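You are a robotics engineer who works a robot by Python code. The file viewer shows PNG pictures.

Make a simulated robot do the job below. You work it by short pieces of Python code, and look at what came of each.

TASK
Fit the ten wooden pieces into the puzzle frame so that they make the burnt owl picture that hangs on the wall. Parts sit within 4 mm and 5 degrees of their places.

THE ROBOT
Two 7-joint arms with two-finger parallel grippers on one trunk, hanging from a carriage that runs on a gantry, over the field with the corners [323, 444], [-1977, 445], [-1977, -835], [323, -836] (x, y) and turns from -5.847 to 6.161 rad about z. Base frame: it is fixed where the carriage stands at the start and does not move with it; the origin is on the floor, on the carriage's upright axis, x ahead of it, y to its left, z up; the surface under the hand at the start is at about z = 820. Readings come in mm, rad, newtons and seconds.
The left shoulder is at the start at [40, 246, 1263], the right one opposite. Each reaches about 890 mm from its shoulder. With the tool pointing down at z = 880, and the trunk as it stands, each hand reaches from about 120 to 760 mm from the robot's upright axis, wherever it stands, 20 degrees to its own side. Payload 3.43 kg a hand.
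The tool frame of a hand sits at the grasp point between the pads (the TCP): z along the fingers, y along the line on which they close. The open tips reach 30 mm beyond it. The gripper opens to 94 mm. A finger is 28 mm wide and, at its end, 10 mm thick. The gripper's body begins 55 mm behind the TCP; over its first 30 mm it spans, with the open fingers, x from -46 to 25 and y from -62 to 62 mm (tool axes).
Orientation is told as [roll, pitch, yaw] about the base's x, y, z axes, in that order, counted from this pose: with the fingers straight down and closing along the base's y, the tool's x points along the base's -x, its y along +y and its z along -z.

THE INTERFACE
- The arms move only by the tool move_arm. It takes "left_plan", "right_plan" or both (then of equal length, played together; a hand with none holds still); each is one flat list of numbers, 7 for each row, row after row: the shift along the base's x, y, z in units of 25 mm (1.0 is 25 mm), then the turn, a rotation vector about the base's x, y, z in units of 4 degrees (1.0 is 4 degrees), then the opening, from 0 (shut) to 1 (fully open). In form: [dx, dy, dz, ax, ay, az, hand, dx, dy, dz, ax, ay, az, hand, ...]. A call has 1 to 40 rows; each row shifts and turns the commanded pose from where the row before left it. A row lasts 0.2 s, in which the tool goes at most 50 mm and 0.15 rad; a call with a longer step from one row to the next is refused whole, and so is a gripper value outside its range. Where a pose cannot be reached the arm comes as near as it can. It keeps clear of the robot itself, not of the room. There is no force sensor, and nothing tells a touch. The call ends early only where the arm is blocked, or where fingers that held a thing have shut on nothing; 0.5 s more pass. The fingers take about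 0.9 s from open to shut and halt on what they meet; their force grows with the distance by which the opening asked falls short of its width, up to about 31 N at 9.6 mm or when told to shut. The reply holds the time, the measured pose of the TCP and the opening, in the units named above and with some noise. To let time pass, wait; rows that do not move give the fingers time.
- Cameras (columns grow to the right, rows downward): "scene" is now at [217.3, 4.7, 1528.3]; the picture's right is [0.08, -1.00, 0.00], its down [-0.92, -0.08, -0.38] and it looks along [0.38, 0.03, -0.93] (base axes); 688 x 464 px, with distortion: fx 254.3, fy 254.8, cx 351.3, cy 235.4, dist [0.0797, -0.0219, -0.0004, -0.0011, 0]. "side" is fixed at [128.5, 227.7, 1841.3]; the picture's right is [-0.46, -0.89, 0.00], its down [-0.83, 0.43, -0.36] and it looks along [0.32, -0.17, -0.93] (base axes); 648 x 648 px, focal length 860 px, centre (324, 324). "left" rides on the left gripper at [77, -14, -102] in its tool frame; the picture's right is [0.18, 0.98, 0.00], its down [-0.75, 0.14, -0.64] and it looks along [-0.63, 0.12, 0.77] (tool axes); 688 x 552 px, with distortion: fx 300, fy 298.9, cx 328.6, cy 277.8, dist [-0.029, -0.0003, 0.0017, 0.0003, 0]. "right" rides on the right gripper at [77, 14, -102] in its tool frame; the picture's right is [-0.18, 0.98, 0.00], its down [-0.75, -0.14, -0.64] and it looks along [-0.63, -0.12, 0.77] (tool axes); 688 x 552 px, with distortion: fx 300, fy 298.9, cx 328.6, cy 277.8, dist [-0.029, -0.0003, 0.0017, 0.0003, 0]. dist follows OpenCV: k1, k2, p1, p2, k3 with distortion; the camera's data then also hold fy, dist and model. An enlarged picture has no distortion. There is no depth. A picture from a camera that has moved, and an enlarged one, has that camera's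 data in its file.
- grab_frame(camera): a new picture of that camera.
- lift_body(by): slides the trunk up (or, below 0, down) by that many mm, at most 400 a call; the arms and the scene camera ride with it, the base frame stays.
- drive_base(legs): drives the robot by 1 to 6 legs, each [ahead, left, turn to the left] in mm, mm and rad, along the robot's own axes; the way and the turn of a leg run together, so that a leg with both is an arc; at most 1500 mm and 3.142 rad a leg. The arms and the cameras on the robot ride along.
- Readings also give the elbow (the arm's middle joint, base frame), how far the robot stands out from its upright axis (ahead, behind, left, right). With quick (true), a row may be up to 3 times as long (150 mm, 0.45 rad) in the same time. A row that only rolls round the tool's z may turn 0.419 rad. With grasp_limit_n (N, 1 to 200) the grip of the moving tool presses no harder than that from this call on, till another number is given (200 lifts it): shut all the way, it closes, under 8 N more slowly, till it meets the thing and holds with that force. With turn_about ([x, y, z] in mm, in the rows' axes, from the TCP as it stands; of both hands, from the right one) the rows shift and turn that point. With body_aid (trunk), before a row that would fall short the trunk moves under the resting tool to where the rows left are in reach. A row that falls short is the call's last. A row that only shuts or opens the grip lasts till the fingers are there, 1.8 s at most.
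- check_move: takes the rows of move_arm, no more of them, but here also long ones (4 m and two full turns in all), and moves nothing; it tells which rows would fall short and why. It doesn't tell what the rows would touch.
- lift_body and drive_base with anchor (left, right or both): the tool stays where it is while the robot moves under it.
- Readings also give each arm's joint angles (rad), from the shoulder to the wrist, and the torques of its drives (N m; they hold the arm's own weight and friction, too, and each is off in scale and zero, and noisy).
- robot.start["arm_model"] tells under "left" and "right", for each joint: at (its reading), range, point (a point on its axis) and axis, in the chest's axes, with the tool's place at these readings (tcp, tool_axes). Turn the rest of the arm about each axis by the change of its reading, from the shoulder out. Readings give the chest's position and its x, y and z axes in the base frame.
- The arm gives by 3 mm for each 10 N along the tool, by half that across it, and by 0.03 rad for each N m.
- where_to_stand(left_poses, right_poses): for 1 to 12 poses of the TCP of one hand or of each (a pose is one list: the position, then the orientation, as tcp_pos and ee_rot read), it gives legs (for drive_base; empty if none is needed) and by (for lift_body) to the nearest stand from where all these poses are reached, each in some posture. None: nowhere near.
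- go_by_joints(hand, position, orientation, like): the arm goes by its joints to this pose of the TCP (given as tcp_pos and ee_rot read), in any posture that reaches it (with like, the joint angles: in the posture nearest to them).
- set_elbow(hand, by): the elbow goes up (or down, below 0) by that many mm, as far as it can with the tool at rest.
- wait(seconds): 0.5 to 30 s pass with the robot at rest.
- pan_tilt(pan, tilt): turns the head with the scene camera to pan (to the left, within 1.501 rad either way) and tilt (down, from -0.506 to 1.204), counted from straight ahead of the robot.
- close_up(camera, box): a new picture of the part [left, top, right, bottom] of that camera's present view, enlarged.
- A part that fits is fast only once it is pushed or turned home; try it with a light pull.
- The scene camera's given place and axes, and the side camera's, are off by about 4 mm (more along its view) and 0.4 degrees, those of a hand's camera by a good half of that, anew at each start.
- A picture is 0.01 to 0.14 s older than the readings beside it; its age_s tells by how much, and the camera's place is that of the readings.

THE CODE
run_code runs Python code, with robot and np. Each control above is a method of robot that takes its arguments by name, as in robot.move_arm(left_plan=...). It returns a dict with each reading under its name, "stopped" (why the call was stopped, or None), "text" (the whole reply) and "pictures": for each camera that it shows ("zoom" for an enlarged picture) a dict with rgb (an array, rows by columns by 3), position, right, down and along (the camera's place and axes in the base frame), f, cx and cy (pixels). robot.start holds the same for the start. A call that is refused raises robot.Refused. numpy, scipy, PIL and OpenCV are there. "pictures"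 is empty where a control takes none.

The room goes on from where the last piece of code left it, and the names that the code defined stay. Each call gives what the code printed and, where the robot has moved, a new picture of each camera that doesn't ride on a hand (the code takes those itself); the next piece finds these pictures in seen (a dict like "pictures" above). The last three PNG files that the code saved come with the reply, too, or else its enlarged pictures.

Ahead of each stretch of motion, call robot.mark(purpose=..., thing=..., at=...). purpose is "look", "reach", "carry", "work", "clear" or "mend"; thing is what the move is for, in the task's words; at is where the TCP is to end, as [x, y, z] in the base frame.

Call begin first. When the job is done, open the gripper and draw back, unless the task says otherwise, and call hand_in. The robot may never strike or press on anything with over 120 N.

Request:
begin()

```text
The code runs in /workdir/runs/start0.
time_s: 0.0
left_tcp_pos: [564.5, 262.3, 1251.1]
left_ee_rot: [0.001, -0.002, -0.001]
left_opening: 93.9
left_joint angles: [2.403, 0.351, -2.372, 1.25, -1.459, 0.857, 2.194]
left_joint torques: [22.3, -0.56, 5.13, -4.8, -0.25, 0.03, 0.08]
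left_elbow: [276.8, 339.8, 1490.7]
right_tcp_pos: [497.9, -205.5, 1070.8]
right_ee_rot: [0.0, 0.0, 0.0]
right_opening: 93.9
right_joint angles: [1.936, 0.646, -1.855, 1.749, -1.459, 0.272, 2.648]
right_joint torques: [21.84, 0.21, 5.84, 2.73, -0.18, 0.2, 0.28]
right_elbow: [315.5, -424.5, 1358.4]
trunk travel left (down, up): [-576.0, 205.0]
robot x, y, heading: [-2.5, -4.4, 0.003]
stands out: [619.0, 94.0, 426.0, 502.0]
chest position: [-0.1, 0.1, 1263.3]
chest axes: [[1.0, 0.0, 0.0], [0.0, 1.0, 0.0], [0.0, 0.0, 1.0]]
head pan, tilt: [0.082, 1.185]
at 0 s; pictures: scene, side
```

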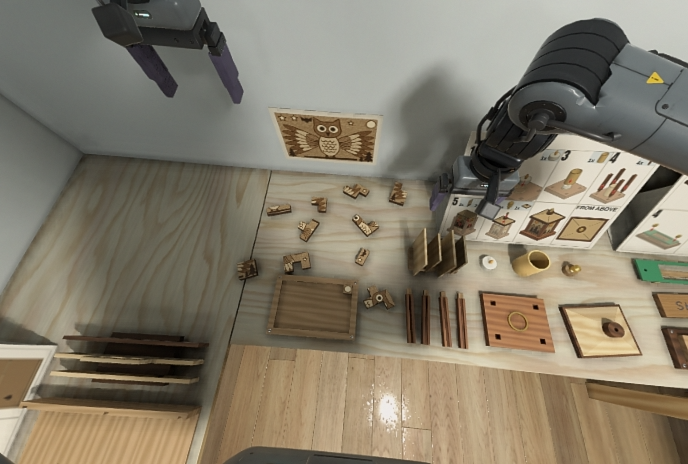

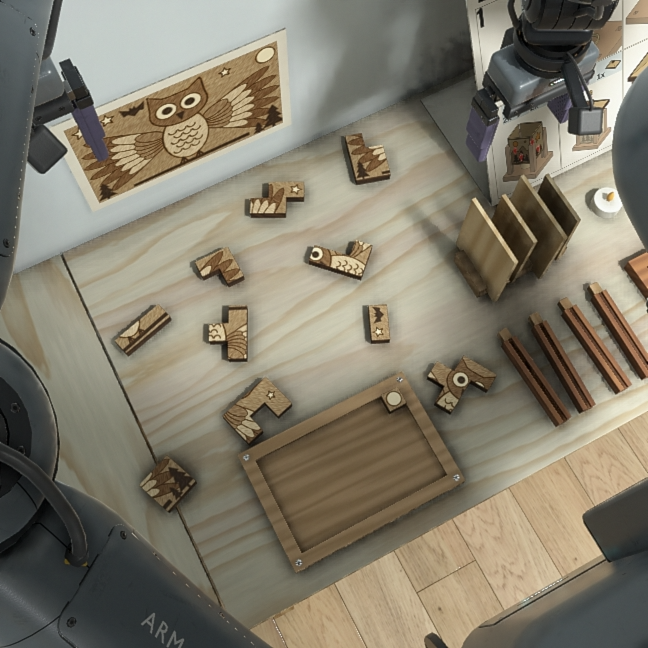

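```python
from PIL import Image
import cv2, json
print(robot.start.keys())
for k,v in robot.start['pictures'].items():
    print(k,{a:b for a,b in v.items() if a!='rgb'})
print(robot.start['arm_model'])
def save(n,im): Image.fromarray(np.asarray(im).astype(np.uint8)).save(n)
r=robot.close_up(camera='side',box=[50,0,310,230])
z_wall=r['pictures']['zoom']; print({a:b for a,b in z_wall.items() if a!='rgb'}, z_wall['rgb'].shape)
r=robot.close_up(camera='scene',box=[262,95,392,180])
z_wall2=r['pictures']['zoom']
r=robot.close_up(camera='side',box=[220,340,500,600])
z_frame=r['pictures']['zoom']
print(r['text'])
```

```text
dict_keys(['stopped', 'text', 'time_s', 'left_tcp_pos', 'left_ee_rot', 'left_opening', 'left_joint angles', 'left_joint torques', 'left_elbow', 'right_tcp_pos', 'right_ee_rot', 'right_opening', 'right_joint angles', 'right_joint torques', 'right_elbow', 'trunk travel left (down, up)', 'robot x, y, heading', 'stands out', 'chest position', 'chest axes', 'head pan, tilt', 'pictures', 'arm_model'])
scene {'position': array([ 217.3,    4.7, 1528.3]), 'right': array([ 0.0818, -0.9966,  0.    ]), 'down': array([-0.9233, -0.0758, -0.3765]), 'along': array([ 0.3752,  0.0308, -0.9264]), 'f': 254.3, 'cx': 351.3, 'cy': 235.4, 'fy': 254.8, 'dist': array([ 0.0797, -0.0219, -0.0004, -0.0011,  0.    ]), 'model': 'radial', 'age_s': 0.021}
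right {'position': array([ 421.9, -194.1, 1174.5]), 'right': array([1.830e-01, 9.831e-01, 5.000e-04]), 'down': array([ 0.7534, -0.1406,  0.6424]), 'along': array([ 0.6316, -0.1172, -0.7664]), 'f': 300.0, 'cx': 328.6, 'cy': 277.8, 'fy': 298.9, 'dist': array([-0.029 , -0.0003,  0.0017,  0.0003,  0.    ]), 'model': 'radial', 'age_s': 0.02}
left {'position': array([ 487.1,  246.3, 1352.8]), 'right': array([-0.184 ,  0.9829, -0.0012]), 'down': array([0.7537, 0.1419, 0.6417]), 'along': array([ 0.6309,  0.1172, -0.7669]), 'f': 300.0, 'cx': 328.6, 'cy': 277.8, 'fy': 298.9, 'dist': array([-0.029 , -0.0003,  0.0017,  0.0003,  0.    ]), 'model': 'radial', 'age_s': 0.032}
side {'position': array([ 128.5,  227.7, 1841.3]), 'right': array([-0.462 , -0.8869,  0.    ]), 'down': array([-0.8277,  0.4311, -0.3593]), 'along': array([ 0.3187, -0.166 , -0.9332]), 'f': 860.0, 'cx': 324.0, 'cy': 324.0, 'age_s': 0.119}
{'left': {'at': [2.40262, 0.35011, -2.37225, 1.24931, -1.45997, 0.85713, 2.19318], 'range': [[-1.15192, 2.96706], [-0.40143, 2.56563], [-2.56563, 2.56563], [0.03491, 2.51327], [-1.46608, 1.46608], [-2.00713, 2.00713], [-3.00197, 3.00197]], 'point': [[40.0, 173.2, 0.0], [40.0, 246.2, 0.0], [104.3, 281.0, 70.6], [276.0, 341.9, 225.6], [530.3, 213.8, 228.8], [564.7, 261.8, 177.6], [564.7, 261.8, 122.6]], 'axis': [[0.0, -1.0, 0.0], [-0.7391, 0.0, 0.6736], [-0.6327, -0.343, -0.6943], [0.3482, 0.6748, -0.6507], [-0.3817, -0.5319, -0.7559], [-0.8124, 0.5831, 0.0], [0.0, 0.0, 1.0]], 'slides': [False, False, False, False, False, False, False], 'tcp': [564.7, 261.8, -12.4], 'tool_axes': [[-1.0, 0.0001, 0.0], [0.0001, 1.0, 0.0], [0.0, 0.0, -1.0]]}, 'right': {'at': [1.93487, 0.64542, -1.85616, 1.74899, -1.45997, 0.27314, 2.64854], 'range': [[-1.15192, 2.96706], [-0.40143, 2.56563], [-2.56563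, 2.56563], [0.03491, 2.51327], [-1.46608, 1.46608], [-2.00713, 2.00713], [-3.00197, 3.00197]], 'point': [[40.0, -173.2, 0.0], [40.0, -246.2, 0.0], [115.9, -307.3, 28.9], [312.9, -426.0, 94.6], [480.2, -196.6, 72.7], [498.7, -206.6, -2.5], [498.7, -206.6, -57.5]], 'axis': [[0.0, -1.0, 0.0], [0.356, 0.0, -0.9345], [0.7465, -0.6016, 0.2844], [-0.1834, 0.2248, 0.957], [0.848, -0.4562, 0.2697], [0.4739, 0.8806, -0.0004], [-0.0002, -0.0004, -1.0]], 'slides': [False, False, False, False, False, False, False], 'tcp': [498.7, -206.7, -192.5], 'tool_axes': [[-1.0, 0.0006, 0.0002], [0.0006, 1.0, -0.0004], [-0.0002, -0.0004, -1.0]]}}
{'position': array([ 128.5,  227.7, 1841.3]), 'right': array([-0.462 , -0.8869,  0.    ]), 'down': array([-0.8277,  0.4311, -0.3593]), 'along': array([ 0.3187, -0.166 , -0.9332]), 'f': 2143.4, 'cx': 682.9, 'cy': 807.5, 'age_s': 0.119} (648, 648, 3)
2.31 times; it has an f, cx and cy of its own
at 0 s; pictures: 002_zoom.png, 003_zoom.png, 004_zoom.png
```

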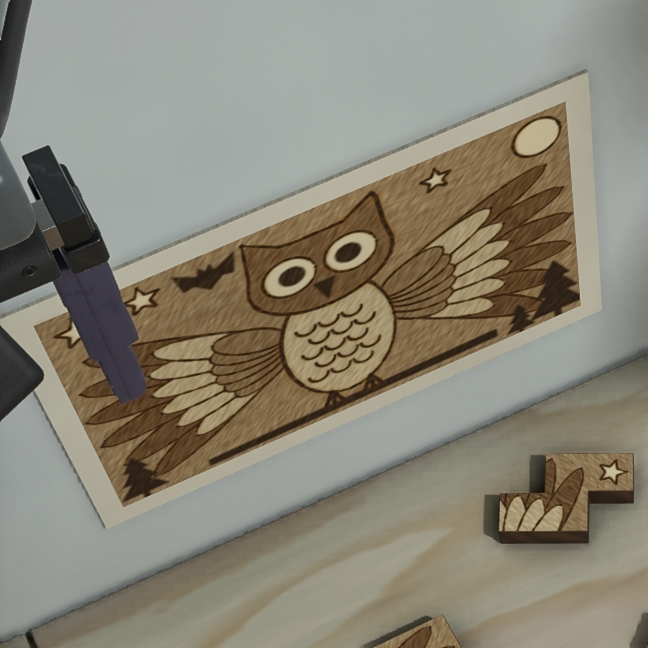

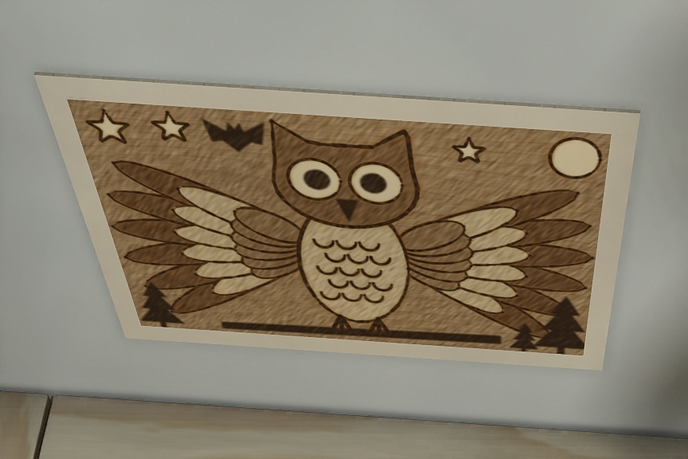

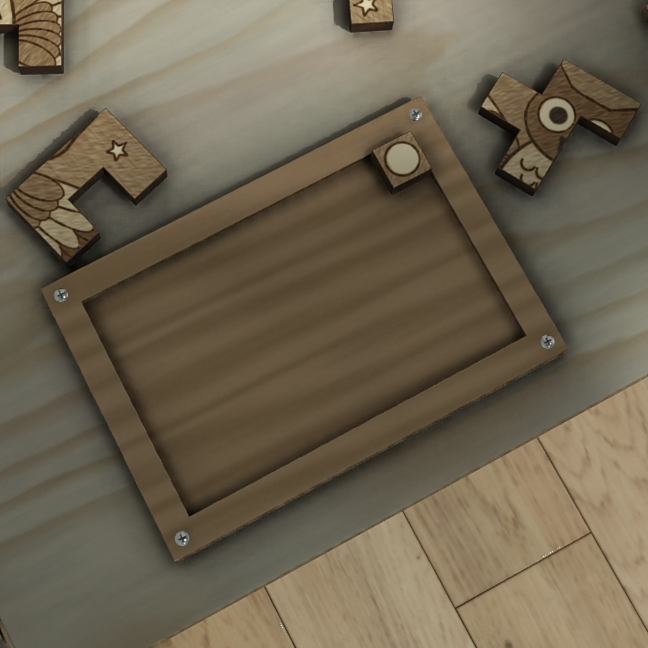

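```python
def proj(cam,P):
    P=np.asarray(P,float); d=P-cam['position']
    x=d@cam['right']; y=d@cam['down']; z=d@cam['along']
    x=x/z; y=y/z
    if 'dist' in cam and cam['dist'] is not None:
        k1,k2,p1,p2,k3=cam['dist']; r2=x*x+y*y
        f=1+k1*r2+k2*r2**2+k3*r2**3
        x,y=x*f+2*p1*x*y+p2*(r2+2*x*x), y*f+p1*(r2+2*y*y)+2*p2*x*y
    return np.stack([cam['f']*x+cam['cx'], cam.get('fy',cam['f'])*y+cam['cy']],-1)
def ray(cam,uv):
    uv=np.asarray(uv,float).reshape(-1,2)
    K=np.array([[cam['f'],0,cam['cx']],[0,cam.get('fy',cam['f']),cam['cy']],[0,0,1]])
    n=cv2.undistortPoints(uv.reshape(-1,1,2),K,np.array(cam.get('dist',np.zeros(5)),float)).reshape(-1,2)
    return n[:,:1]*cam['right']+n[:,1:]*cam['down']+cam['along']
def onz(cam,uv,z):
    d=ray(cam,uv); t=(z-cam['position'][2])/d[:,2]
    return cam['position']+d*t[:,None]
def ortho(cams,x0,x1,y0,y1,z,s):
    # image up = +x, right = -y
    xs=x1-(np.arange(int((x1-x0)*s))+.5)/s; ys=y1-(np.arange(int((y1-y0)*s))+.5)/s
    X,Y=np.meshgrid(xs,ys,indexing='ij'); P=np.stack([X,Y,np.full_like(X,z)],-1)
    acc=np.zeros(X.shape+(3,)); W=np.zeros(X.shape)
    if isinstance(cams,dict): cams=[cams]
    for c in cams:
        uv=proj(c,P).astype(np.float32); h,w=c['rgb'].shape[:2]
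        im=cv2.remap(np.ascontiguousarray(c['rgb']),uv[...,0]-PO,uv[...,1]-PO,cv2.INTER_CUBIC).astype(float)
        wt=np.clip(np.minimum(np.minimum(uv[...,0],w-uv[...,0]),np.minimum(uv[...,1],h-uv[...,1]))-2,0,30)*(((P-c['position'])@c['along'])>0)
        acc+=im*wt[...,None]; W+=wt
    return (acc/np.maximum(W,1e-6)[...,None]).clip(0,255).astype(np.uint8)
PO=0.5
def tiles(cam,l,t,r_,b,size):
    out=[]
    sx,sy=size
    nx=int(np.ceil((r_-l-sx)/(sx*0.9)))+1; ny=int(np.ceil((b-t-sy)/(sy*0.9)))+1
    for x in np.linspace(l,r_-sx,nx):
        for y in np.linspace(t,b-sy,ny):
            out.append(robot.close_up(camera=cam,box=[int(x),int(y),int(x)+sx,int(y)+sy])['pictures']['zoom'])
    return out
import time
t=time.time()
side0=tiles('side',100,120,510,580,(130,130))
print(len(side0),time.time()-t)
scene0=tiles('scene',228,170,418,348,(115,78))
print(len(scene0),time.time()-t)
o1=ortho(side0,230,660,-140,350,835,2.5); save('o1.png',o1)
o2=ortho(scene0,230,660,-140,350,835,2.5); save('o2.png',o2)
```

```text
16 9.407644510269165
6 13.201817274093628
at 0 s; pictures: o1.png, o2.png
```

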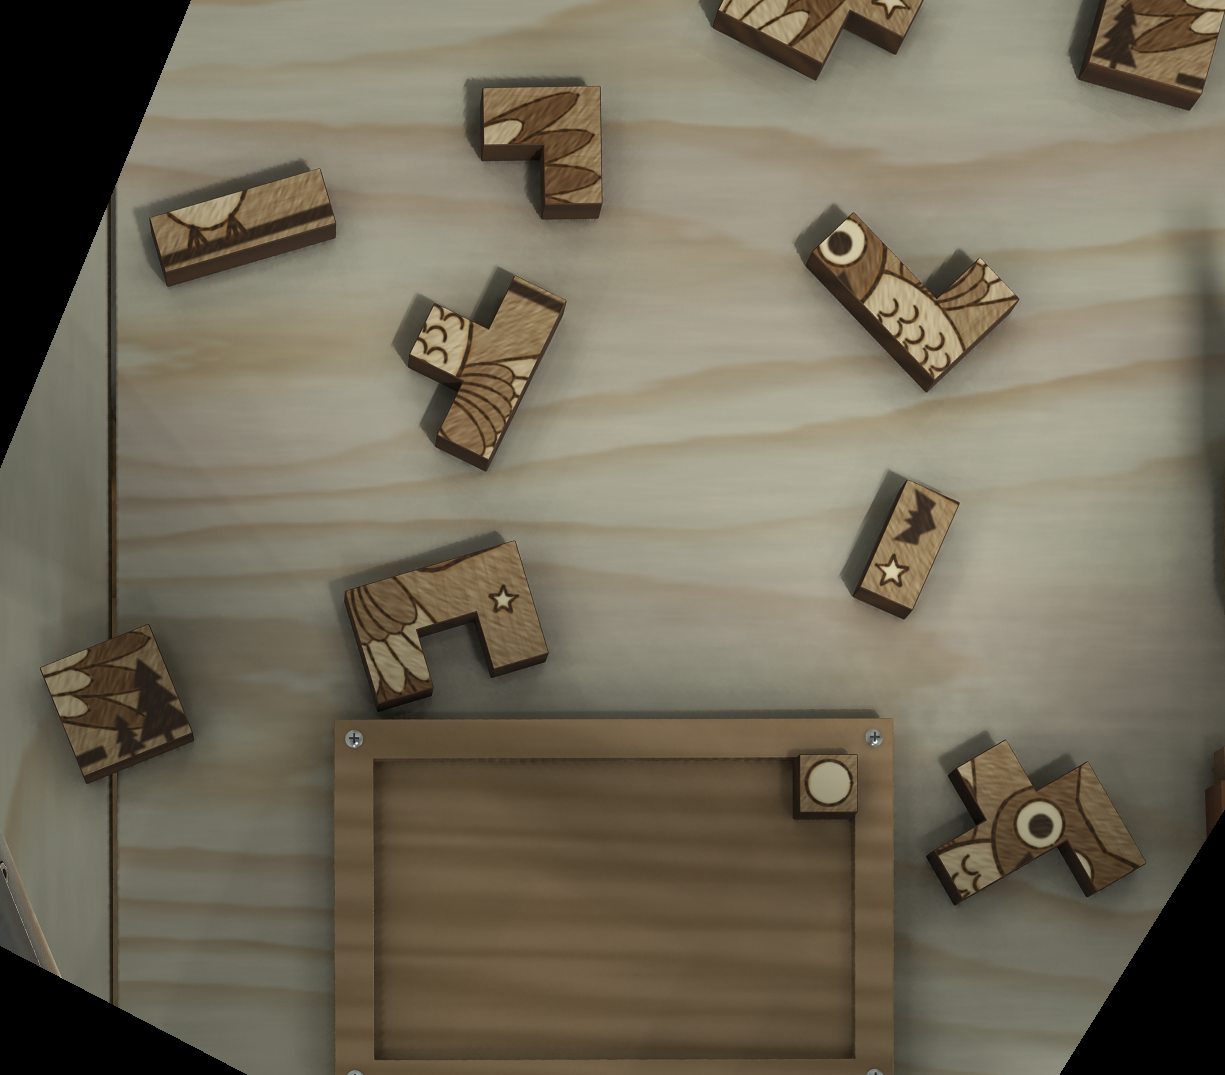

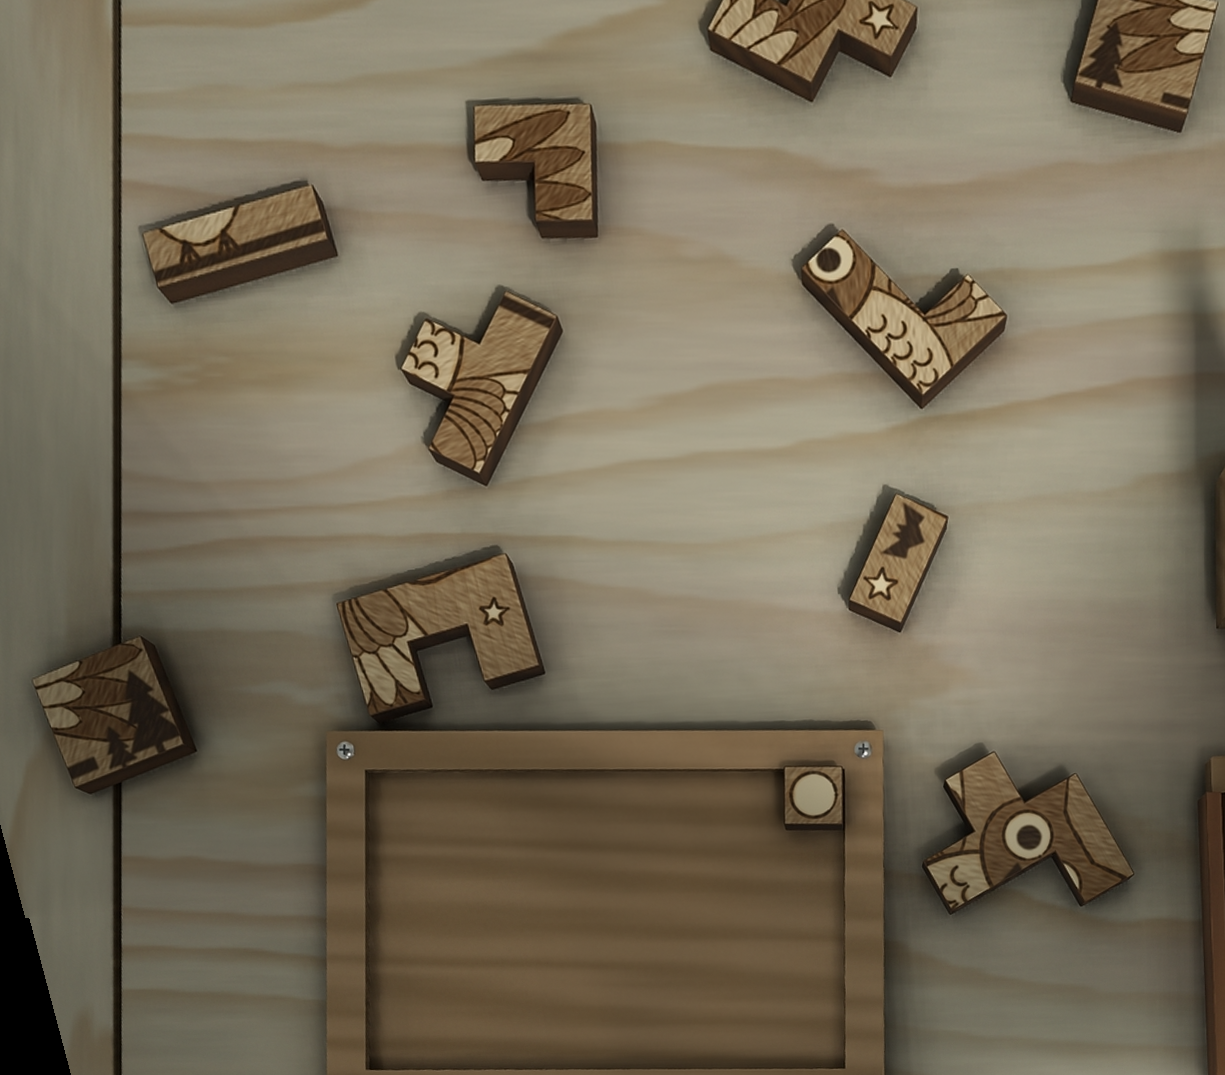

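```python
src=np.float32([[67.5,99],[611,134],[583.5,355],[141.5,325.5]])
S=140
H=cv2.getPerspectiveTransform(src,np.float32([[0,0],[8*S,0],[8*S,5*S],[0,5*S]]))
wall=cv2.warpPerspective(z_wall2['rgb'],H,(8*S,5*S),flags=cv2.INTER_CUBIC)
w2=wall.copy()
for i in range(9): cv2.line(w2,(i*S,0),(i*S,5*S),(0,0,255),1)
for i in range(6): cv2.line(w2,(0,i*S),(8*S,i*S),(0,0,255),1)
save('wall.png',w2)
o1=ortho(side0,200,720,-170,350,840,2.2); save('o1.png',o1)
save('hands.png',np.hstack([robot.start['pictures']['left']['rgb'],robot.start['pictures']['right']['rgb']]))
```

```text
at 0 s; pictures: wall.png, o1.png, hands.png
```

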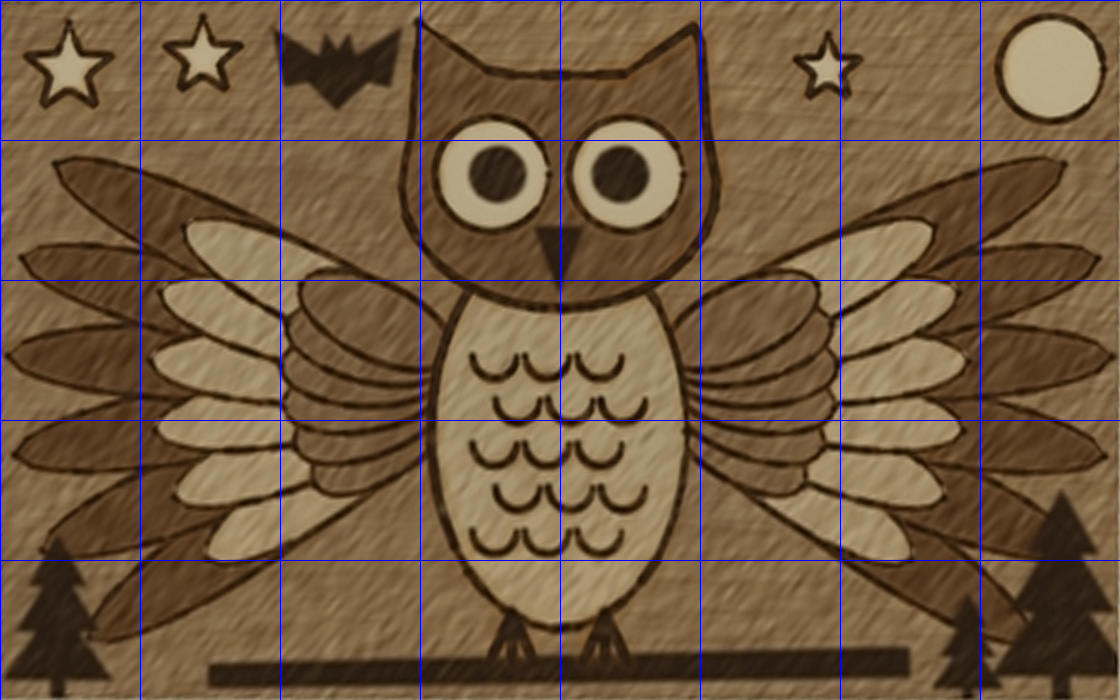

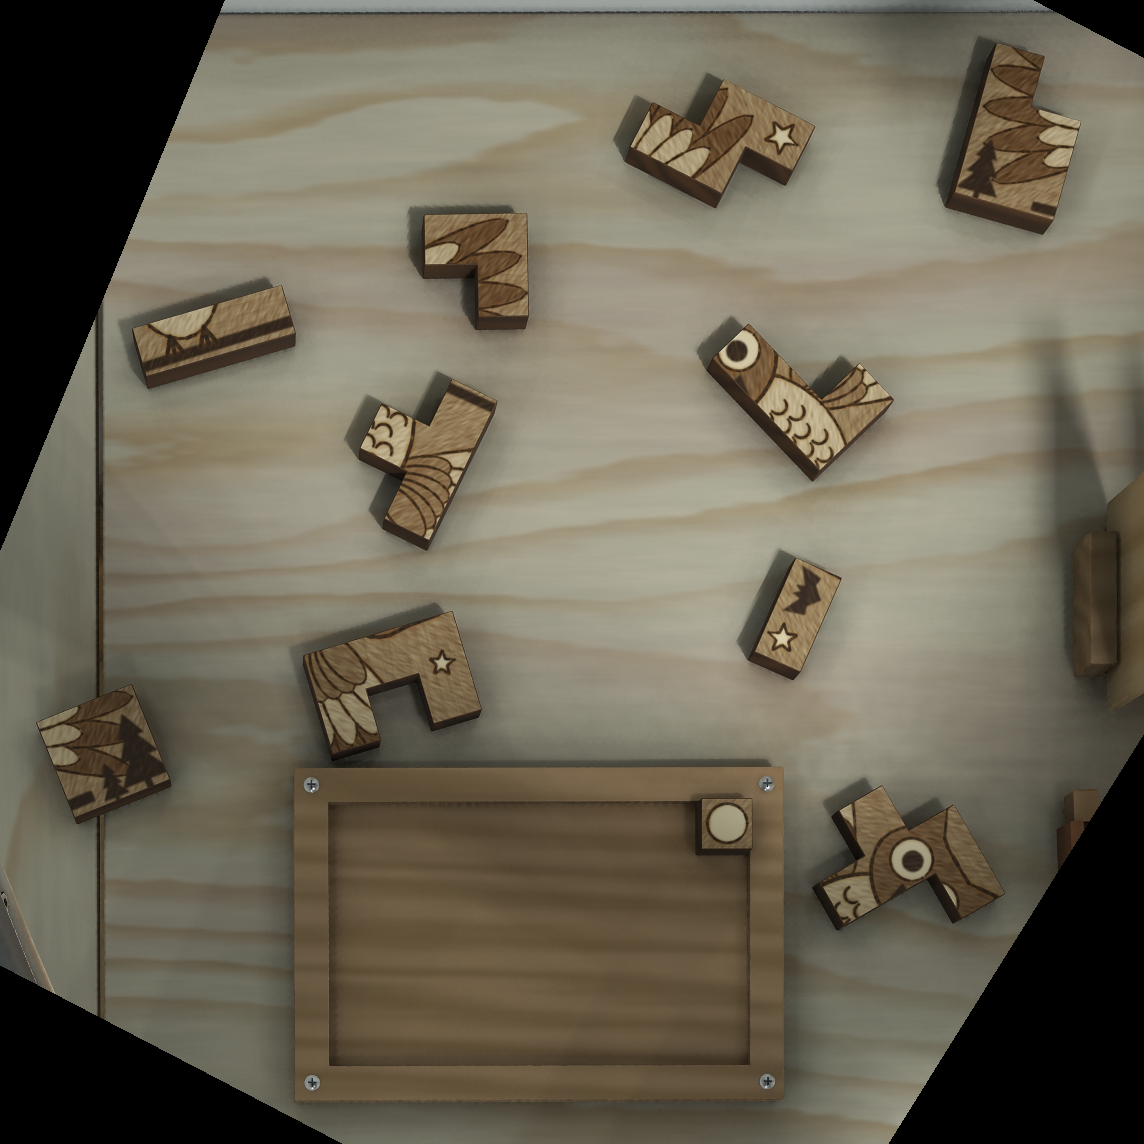

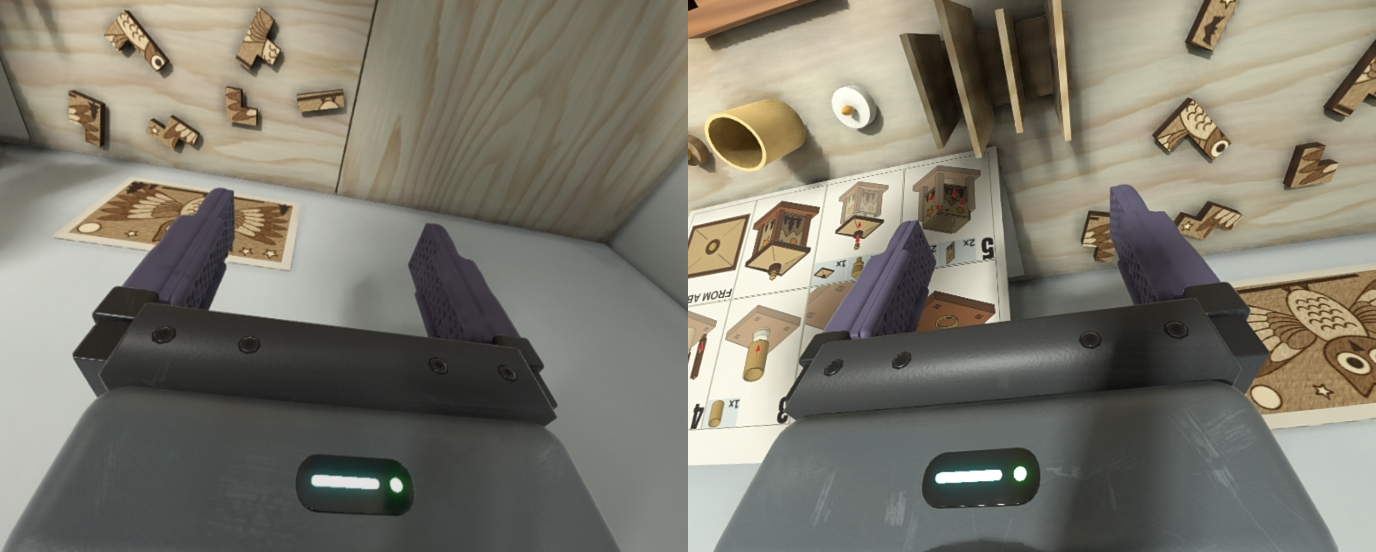

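```python
C=robot.start['pictures']
SZ={'side':(648,648),'scene':(688,464),'left':(688,552),'right':(688,552)}
def zoom(name,P,k=6,cam=None):
    if cam is None: cam=robot.grab_frame(camera=name)['pictures'][name]
    u,v=proj(cam,P); W,Hh=SZ[name]; w,h=W/k,Hh/k
    l=int(np.clip(u-w/2,0,W-w)); t=int(np.clip(v-h/2,0,Hh-h))
    z=robot.close_up(camera=name,box=[l,t,int(l+w),int(t+h)])['pictures']['zoom']; z['name']=name
    return z
a=zoom('side',[345,20,840],12); b=zoom('scene',[345,20,840],16); c=zoom('right',[530,-10,835],6)
save('a.png',a['rgb']); save('b.png',b['rgb']); save('c.png',c['rgb'])
print(robot.grab_frame(camera='left').keys())
```

```text
dict_keys(['stopped', 'text', 'taken', 'pictures'])
at 0 s; pictures: a.png, b.png, c.png
```

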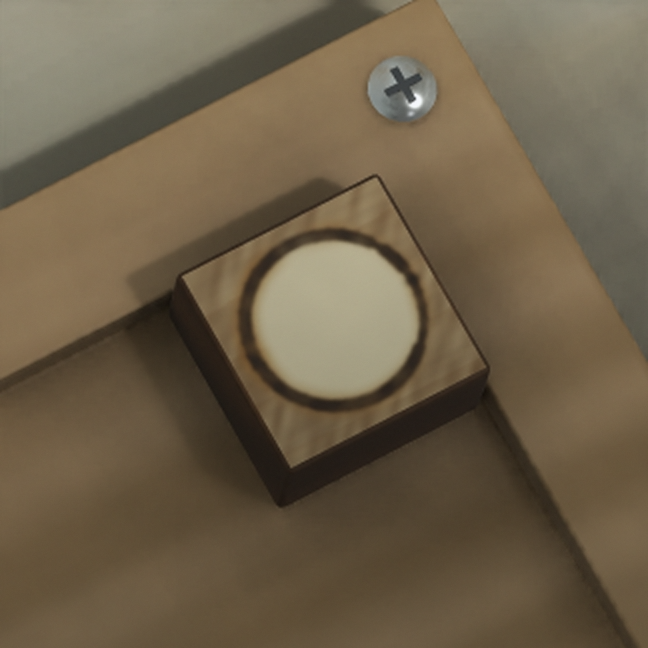

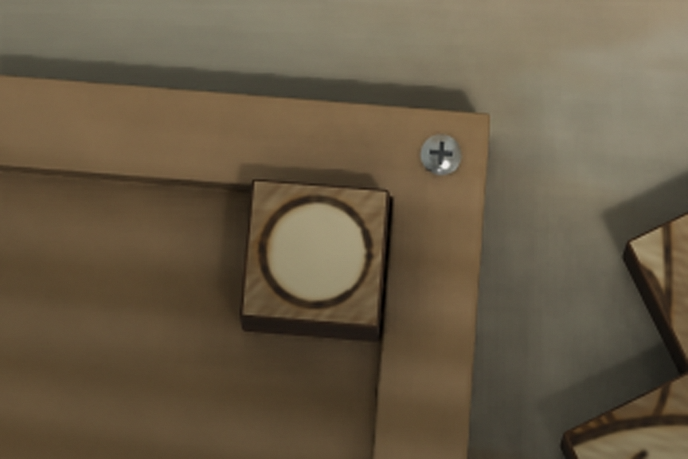

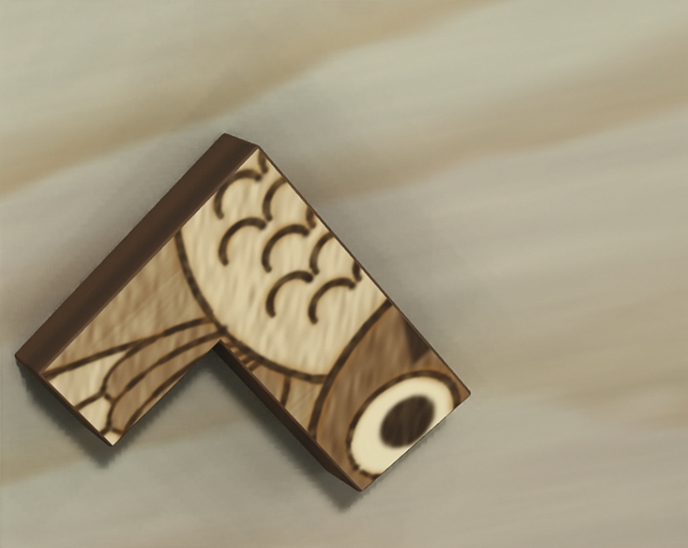

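```python
from scipy.optimize import least_squares
from scipy.spatial.transform import Rotation as Rot
from scipy.ndimage import map_coordinates, gaussian_filter, gaussian_filter1d
LAY=["SDDFFUUM","SSFFLUVV","PSTFLUUV","PPTTLLOO","PPTIIIOO"]
CELLS={k:[(c,r) for r in range(5) for c in range(8) if LAY[r][c]==k] for k in "SDFLUVOITPM"}
def cellxy(c,r,p=24.): return np.array([(2-r)*p,(3.5-c)*p])
def ref(k,p=24.): return np.mean([cellxy(c,r,p) for c,r in CELLS[k]],0)
def R2(t): return np.array([[np.cos(t),-np.sin(t)],[np.sin(t),np.cos(t)]])
def outline(k,p=24.,g=0.5):
    # CCW polygon in piece frame (relative to ref)
    cs=set((2-r,3.5-c) for c,r in CELLS[k]); E={}
    for x,y in cs:
        if (x,y-1) not in cs: E[(x-.5,y-.5)]=(x+.5,y-.5)
        if (x+1,y) not in cs: E[(x+.5,y-.5)]=(x+.5,y+.5)
        if (x,y+1) not in cs: E[(x+.5,y+.5)]=(x-.5,y+.5)
        if (x-1,y) not in cs: E[(x-.5,y+.5)]=(x-.5,y-.5)
    s=min(E); pts=[s]
    while E[pts[-1]]!=s: pts.append(E[pts[-1]])
    pts=np.array(pts); out=[]
    for i in range(len(pts)):
        a=pts[i]-pts[i-1]; b=pts[(i+1)%len(pts)]-pts[i]
        if abs(a@b)<.5:
            out.append(pts[i]*p+g*(np.array([-a[1],a[0]])+np.array([-b[1],b[0]])))
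    return np.array(out)-ref(k,p)
def o2w(u,v): return np.array([720-v/2.2,350-u/2.2])
INIT={'S':[((0,0),(781,137)),((1,2),(665,137))],'D':[((1,0),(783,638)),((2,0),(806,591))],'F':[((3,1),(901,866)),((4,0),(970,888))],
'L':[((4,1),(747,360)),((4,3),(821,435))],'U':[((5,0),(435,642)),((5,2),(335,673))],'V':[((6,1),(450,239)),((7,2),(503,291))],
'O':[((6,3),(70,739)),((7,4),(138,768))],'I':[((3,4),(164,345)),((5,4),(265,317))],'T':[((2,2),(418,508)),((2,4),(464,413))],'P':[((0,2),(1014,74)),((0,4),(985,175))]}
pose0={}
for k,((c1,u1),(c2,u2)) in INIT.items():
    a,b=cellxy(*c1),cellxy(*c2); A,B=o2w(*u1),o2w(*u2)
    th=np.arctan2(*(B-A)[::-1])-np.arctan2(*(b-a)[::-1]); th=(th+np.pi)%(2*np.pi)-np.pi
    pose0[k]=np.r_[(A+B)/2-R2(th)@((a+b)/2-ref(k)),th]
pose0['M']=np.r_[o2w(727,824),0]
for k,v in pose0.items(): print(k,v[:2].round(1),np.degrees(v[2]).round(1))
Z0={}
for k,v in pose0.items():
    P=np.r_[v[:2],840]
    for n in ['side','scene','left','right']:
        u,w=proj(C[n],P)
        if 25<u<SZ[n][0]-25 and 25<w<SZ[n][1]-25 and (P-C[n]['position'])@C[n]['along']>100:
            dist=(P-C[n]['position'])@C[n]['along']
            kk=min(6.5,SZ[n][1]/(C[n]['f']*125/dist))
            Z0[k,n]=zoom(n,P,kk,C[n])
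print(list(Z0))
```

```text
S [657.7  21.4] -116.6
D [440.7 -11.1] 63.9
F [328.7 -63.3] -62.7
L [539.3 -14.8] 44.6
U [412.  172.2] -72.8
V [603.6 129.4] 0.5
O [377.5 302.7] 21.9
I [569.5 252.5] 15.5
T [513.3 154.9] 154.2
P [ 656.1 -112.2] -16.0
M [345.5  19.5] 0.0
[('S', 'side'), ('S', 'scene'), ('S', 'left'), ('S', 'right'), ('D', 'side'), ('D', 'scene'), ('F', 'side'), ('F', 'scene'), ('L', 'side'), ('L', 'scene'), ('L', 'left'), ('L', 'right'), ('U', 'side'), ('U', 'scene'), ('V', 'side'), ('V', 'scene'), ('V', 'left'), ('V', 'right'), ('O', 'side'), ('O', 'scene'), ('I', 'side'), ('I', 'scene'), ('I', 'left'), ('T', 'side'), ('T', 'scene'), ('T', 'left'), ('P', 'side'), ('P', 'scene'), ('P', 'left'), ('P', 'right'), ('M', 'side'), ('M', 'scene')]
at 0 s; pictures: 063_zoom.png, 064_zoom.png, 065_zoom.png
```

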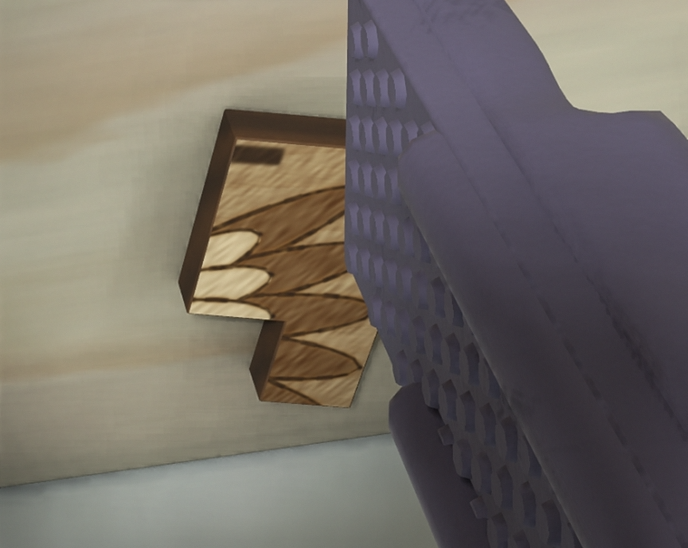

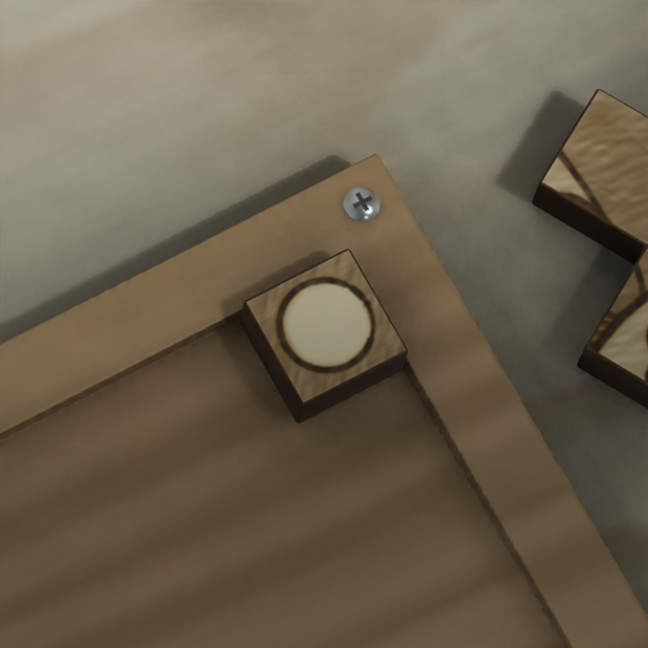

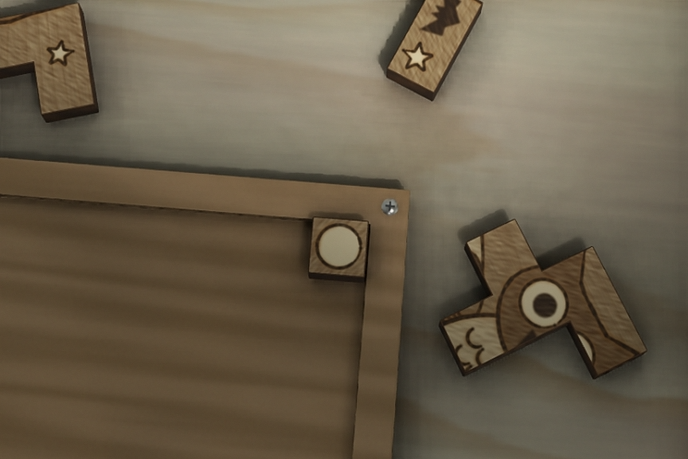

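```python
def pw(pose,xy,z):
    xy=np.asarray(xy,float); w=xy@R2(pose[2]).T+pose[:2]
    return np.concatenate([w,np.broadcast_to(z,w.shape[:-1])[...,None]],-1)
def samp(cam,P,img=None):
    uv=proj(cam,P).astype(np.float32)-PO
    sh=uv.shape[:-1]; 
    if uv.ndim==2: uv=uv[None]
    im=cam['rgb'] if img is None else img
    o=cv2.remap(np.ascontiguousarray(im).astype(np.float32),np.ascontiguousarray(uv[...,0]),np.ascontiguousarray(uv[...,1]),cv2.INTER_LINEAR,borderValue=0)
    return o.reshape(sh+o.shape[2:])
def grid(h,s):
    a=h-(np.arange(int(2*h*s))+.5)/s
    X,Y=np.meshgrid(a,a,indexing='ij'); return np.stack([X,Y],-1)
def rect(cam,pose,z,h=50,s=4): return samp(cam,pw(pose,grid(h,s),z))
def draw(im,poly,h,s,col=(0,255,0)):
    p=((h-poly[:,::-1])*s-.5)*16
    cv2.polylines(im,[p.round().astype(np.int32)],True,col,1,cv2.LINE_AA,4)
def edges(k,p=24,g=.5):
    o=outline(k,p,g)
    for i in range(len(o)):
        a,b=o[i],o[(i+1)%len(o)]; t=(b-a)/np.linalg.norm(b-a)
        yield a,b,t,np.array([t[1],-t[0]])
def profile(cam,pose,z,a,b,t,n,lo,hi,step=.05,m=2.5):
    L=np.linalg.norm(b-a); ts=np.arange(m,L-m,.25); ds=np.arange(lo,hi,step)
    Q=a+ts[:,None,None]*t+ds[None,:,None]*n
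    return ds,samp(cam,pw(pose,Q,z))
def peak(ds,v):
    i=int(np.argmax(v[1:-1]))+1; d=v[i-1]-2*v[i]+v[i+1]
    return ds[i]+(0.5*(v[i-1]-v[i+1])/d if d<0 else 0)*(ds[1]-ds[0])
def fit_top(cam,k,pose,z,rng=2.0,p=24,g=.6):
    pose=pose.copy()
    for it in range(3):
        obs=[]
        for a,b,t,n in edges(k,p,g):
            ds,pr=profile(cam,pose,z,a,b,t,n,-rng,rng,m=1.5)
            w=pr[...,0]-pr[...,2]*0.8
            N=len(w); ns=max(2,N//40)
            for j in range(ns):
                sl=slice(j*N//ns,(j+1)*N//ns)
                v=-gaussian_filter1d(w[sl].mean(0),3,order=1,mode='nearest')
                d=peak(ds,v); tt=1.5+.25*(sl.start+sl.stop-1)/2
                obs.append((a+tt*t,n,d))
        A=np.array([[n[0],n[1],-q[1]*n[0]+q[0]*n[1],(q@n+g)/p,-1] for q,n,d in obs]); D=np.array([d for q,n,d in obs])
        if len(CELLS[k]) in (1,) or k=='O': A[:,3]=0
        s=least_squares(lambda x:np.r_[A@x-D,x*1e-4],np.zeros(5),loss='soft_l1',f_scale=.1).x
        pose[:2]+=R2(pose[2])@s[:2]; pose[2]+=s[2]; p+=s[3]; g+=s[4]; rng=0.9
    return pose,p,g,np.median(abs(A@s-D))
poseS={}; ims=[]; PG={}
for k in pose0:
    ps,p,g,e=fit_top(Z0[k,'side'],k,pose0[k],840); poseS[k]=ps; PG[k]=(p,g)
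    print(k,ps[:2].round(2),np.degrees(ps[2]).round(2),round(p,3),round(g,3),round(e,3))
    im=rect(Z0[k,'side'],ps,840,50,3.5).astype(np.uint8).copy(); draw(im,outline(k,p,g),50,3.5); ims.append(im)
ims.append(ims[-1]*0)
save('a.png',np.vstack([np.hstack(ims[i:i+4]) for i in (0,4,8)]))
```

```text
S [658.06  21.5 ] -117.11 23.902 0.745 0.041
D [440.47 -12.73] 66.14 23.637 0.613 0.015
F [329.17 -62.97] -59.92 23.857 0.686 0.033
L [539.34 -14.99] 43.72 23.913 0.736 0.038
U [412.14 172.24] -73.4 23.894 0.732 0.021
V [603.51 129.57] 0.82 23.888 0.708 0.024
O [378.71 303.12] 21.94 24.0 0.842 0.019
I [569.69 252.83] 16.21 23.949 0.777 0.009
T [513.71 155.03] 153.94 23.885 0.705 0.015
P [ 656.34 -112.34] -15.67 23.905 0.742 0.01
M [345.62  19.62] 0.08 24.0 0.728 0.007
at 0 s; pictures: a.png
```

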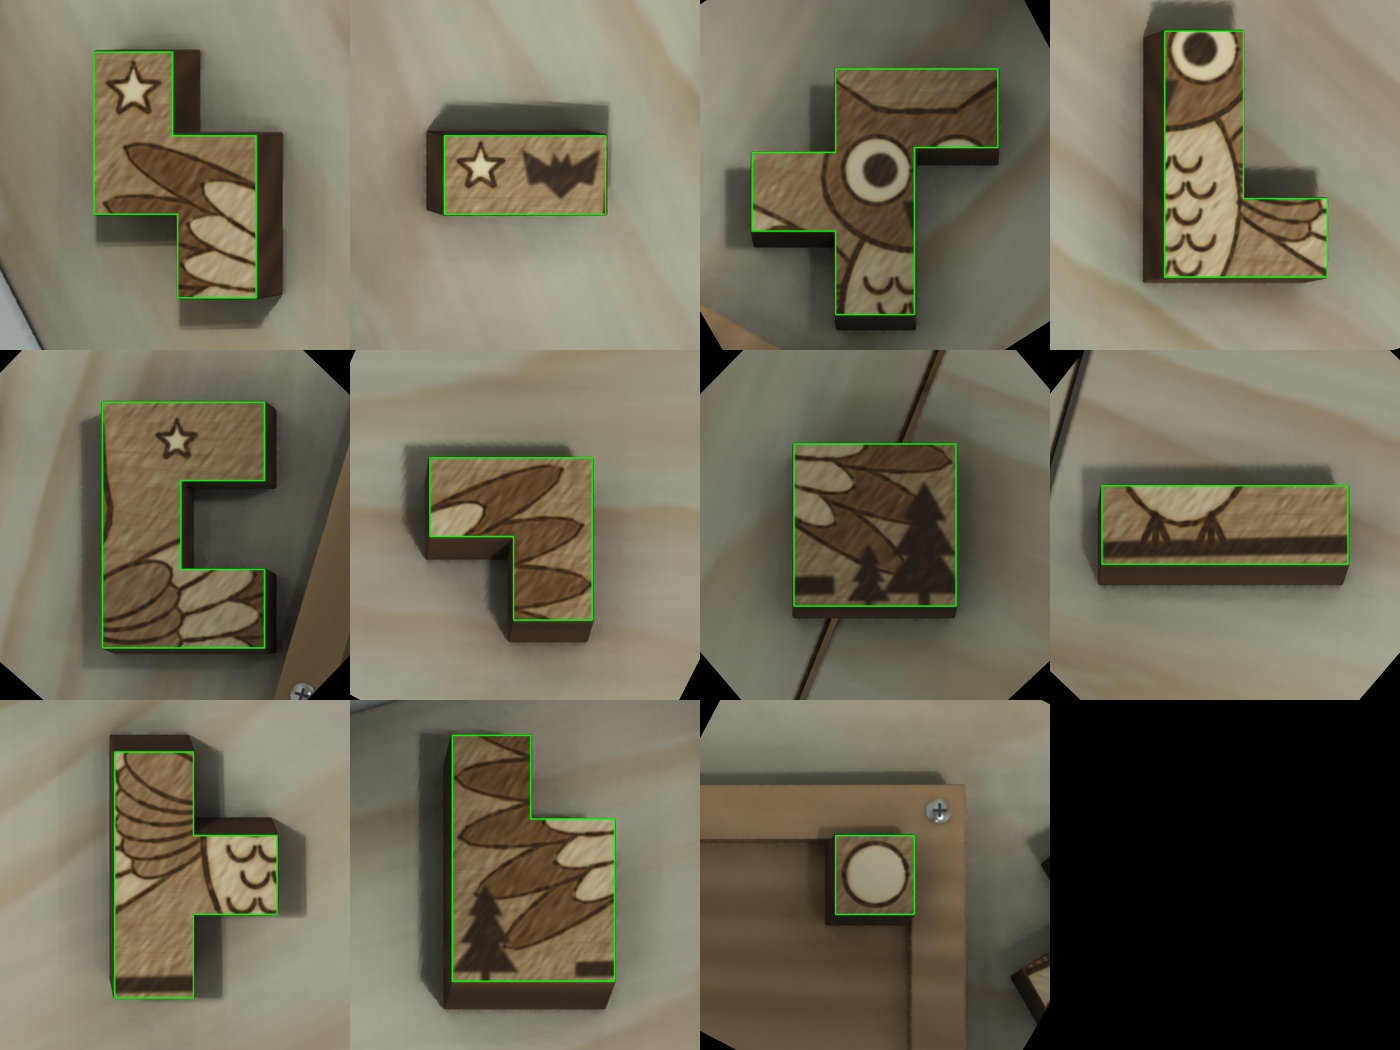

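```python
ZT_S=1841.3-(1841.3-840)*24/23.9
print(ZT_S)
def fit_fixed(cam,k,pose,z,p=24,g=.735):
    pose=pose.copy(); rng=.8
    for it in range(3):
        obs=[]
        for a,b,t,n in edges(k,p,g):
            ds,pr=profile(cam,pose,z,a,b,t,n,-rng,rng,m=1.5)
            w=pr[...,0]-pr[...,2]*0.8
            N=len(w); ns=max(2,N//20)
            for j in range(ns):
                sl=slice(j*N//ns,(j+1)*N//ns)
                v=-gaussian_filter1d(w[sl].mean(0),2,order=1,mode='nearest')
                obs.append((a+(1.5+.25*(sl.start+sl.stop-1)/2)*t,n,peak(ds,v)))
        A=np.array([[n[0],n[1],-q[1]*n[0]+q[0]*n[1]] for q,n,d in obs]); D=np.array([d for q,n,d in obs])
        s=least_squares(lambda x:A@x-D,np.zeros(3),loss='cauchy',f_scale=.05).x
        pose[:2]+=R2(pose[2])@s[:2]; pose[2]+=s[2]; rng=.6
    return pose,np.median(abs(A@s-D))
poseS2={}; TPL={}; TS=5; TH=50
def mask_of(k,g,h=TH,s=TS):
    m=np.zeros((int(2*h*s),)*2,np.uint8); cv2.fillPoly(m,[(((h-outline(k,24,g)[:,::-1])*s-.5)*16).round().astype(np.int32)],1,cv2.LINE_8,4); return m
for k in poseS:
    cam=Z0[k,'side']; z=ZT_S+(3 if k=='M' else 0)
    q=onz(cam,proj(cam,np.r_[poseS[k][:2],840]),z)[0]
    ps,e=fit_fixed(cam,k,np.r_[q[:2],poseS[k][2]],z); poseS2[k]=ps
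    TPL[k]=rect(cam,ps,z,TH,TS)
    out=[]
    for a,b,t,n in edges(k,24,0):
        mid=pw(ps,(a+b)/2,z); v=cam['position']-mid; nw=R2(ps[2])@n; slope=(v[:2]@nw)/v[2]
        ds,pr=profile(cam,ps,z,a,b,t,n,-1.0,max(1.5,slope*24),m=8)
        gsig=gaussian_filter1d(pr[...,1].mean(0),2,order=1,mode='nearest')
        out.append((round(slope,3),round(peak(ds,gsig),2)))
    print(k,ps[:2].round(2),np.degrees(ps[2]).round(2),round(e,3),[(float(a),float(b)) for a,b in out])
```

```text
835.810460251046
S [660.3   20.63] -117.09 0.04 [(0.541, 6.96), (0.046, 0.33), (0.565, 7.31), (0.022, 0.08), (-0.589, -0.46), (-0.069, -0.25), (-0.565, -0.54), (-0.093, -0.26)]
D [441.91 -13.8 ] 66.19 0.015 [(-0.406, -0.47), (0.082, 0.81), (0.358, 4.46), (-0.106, -0.33)]
F [330.03 -64.19] -59.96 0.033 [(0.016, -0.1), (0.359, 4.45), (-0.008, -0.33), (-0.383, -0.42), (-0.04, -0.28), (-0.359, -0.39), (-0.064, -0.3), (0.335, 4.09), (-0.04, -0.3), (0.311, 3.8)]
L [541.07 -16.  ] 43.72 0.031 [(-0.489, -0.4), (-0.123, -0.29), (-0.465, -0.43), (-0.171, -0.26), (0.441, 5.52), (0.099, 1.02)]
U [413.37 172.01] -73.38 0.017 [(0.229, 2.72), (-0.122, -0.31), (0.253, 3.04), (0.146, 1.66), (0.229, 2.75), (-0.17, -0.38), (-0.277, -0.39), (0.098, 1.0)]
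V [605.51 129.13] 0.88 0.013 [(-0.125, -0.31), (-0.493, -0.29), (0.077, 0.77), (0.469, 5.98), (0.101, 1.06), (0.445, 5.69)]
O [379.76 303.44] 21.92 0.022 [(-0.047, -0.3), (-0.284, -0.38), (-0.0, -0.29), (0.236, 2.83)]
I [571.55 252.9 ] 16.21 0.02 [(-0.135, -0.32), (-0.442, -0.33), (0.063, 0.55), (0.418, 5.3)]
T [515.33 154.74] 153.94 0.018 [(-0.11, -0.27), (-0.389, -0.35), (-0.134, -0.33), (0.366, 4.55), (-0.11, -0.27), (0.342, 4.27), (0.086, 0.86), (-0.413, -0.34)]
P [ 658.56 -113.78] -15.67 0.012 [(-0.211, -0.34), (-0.616, -0.19), (-0.187, -0.39), (-0.64, -0.46), (0.163, 1.89), (0.568, 7.39)]
M [345.89  19.35] 0.14 0.023 [(-0.22, -0.28), (-0.228, -0.28), (0.196, 2.37), (0.204, 2.48)]
at 0 s; pictures: none, as the robot has not moved
```

```python
FZ={}
for nm,P in {'TL':[356,200,830],'TR':[356,8,830],'BL':[236,200,830],'BR':[236,8,830]}.items():
    for n in ['side','scene']:
        FZ[nm,n]=zoom(n,P,6.3,C[n])
for n in ['side','scene']:
    ims=[]
    for nm,P in {'TL':[356,200,830],'TR':[356,8,830],'BL':[236,200,830],'BR':[236,8,830]}.items():
        im=rect(FZ[nm,n],np.r_[P[:2],0],830,35,8); ims.append(255*(im/255*1.6).clip(0,1)**.8)
    save(n+'_fr.png',np.vstack([np.hstack(ims[:2]),np.hstack(ims[2:])]))
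```

```text
at 0 s; pictures: side_fr.png, scene_fr.png
```

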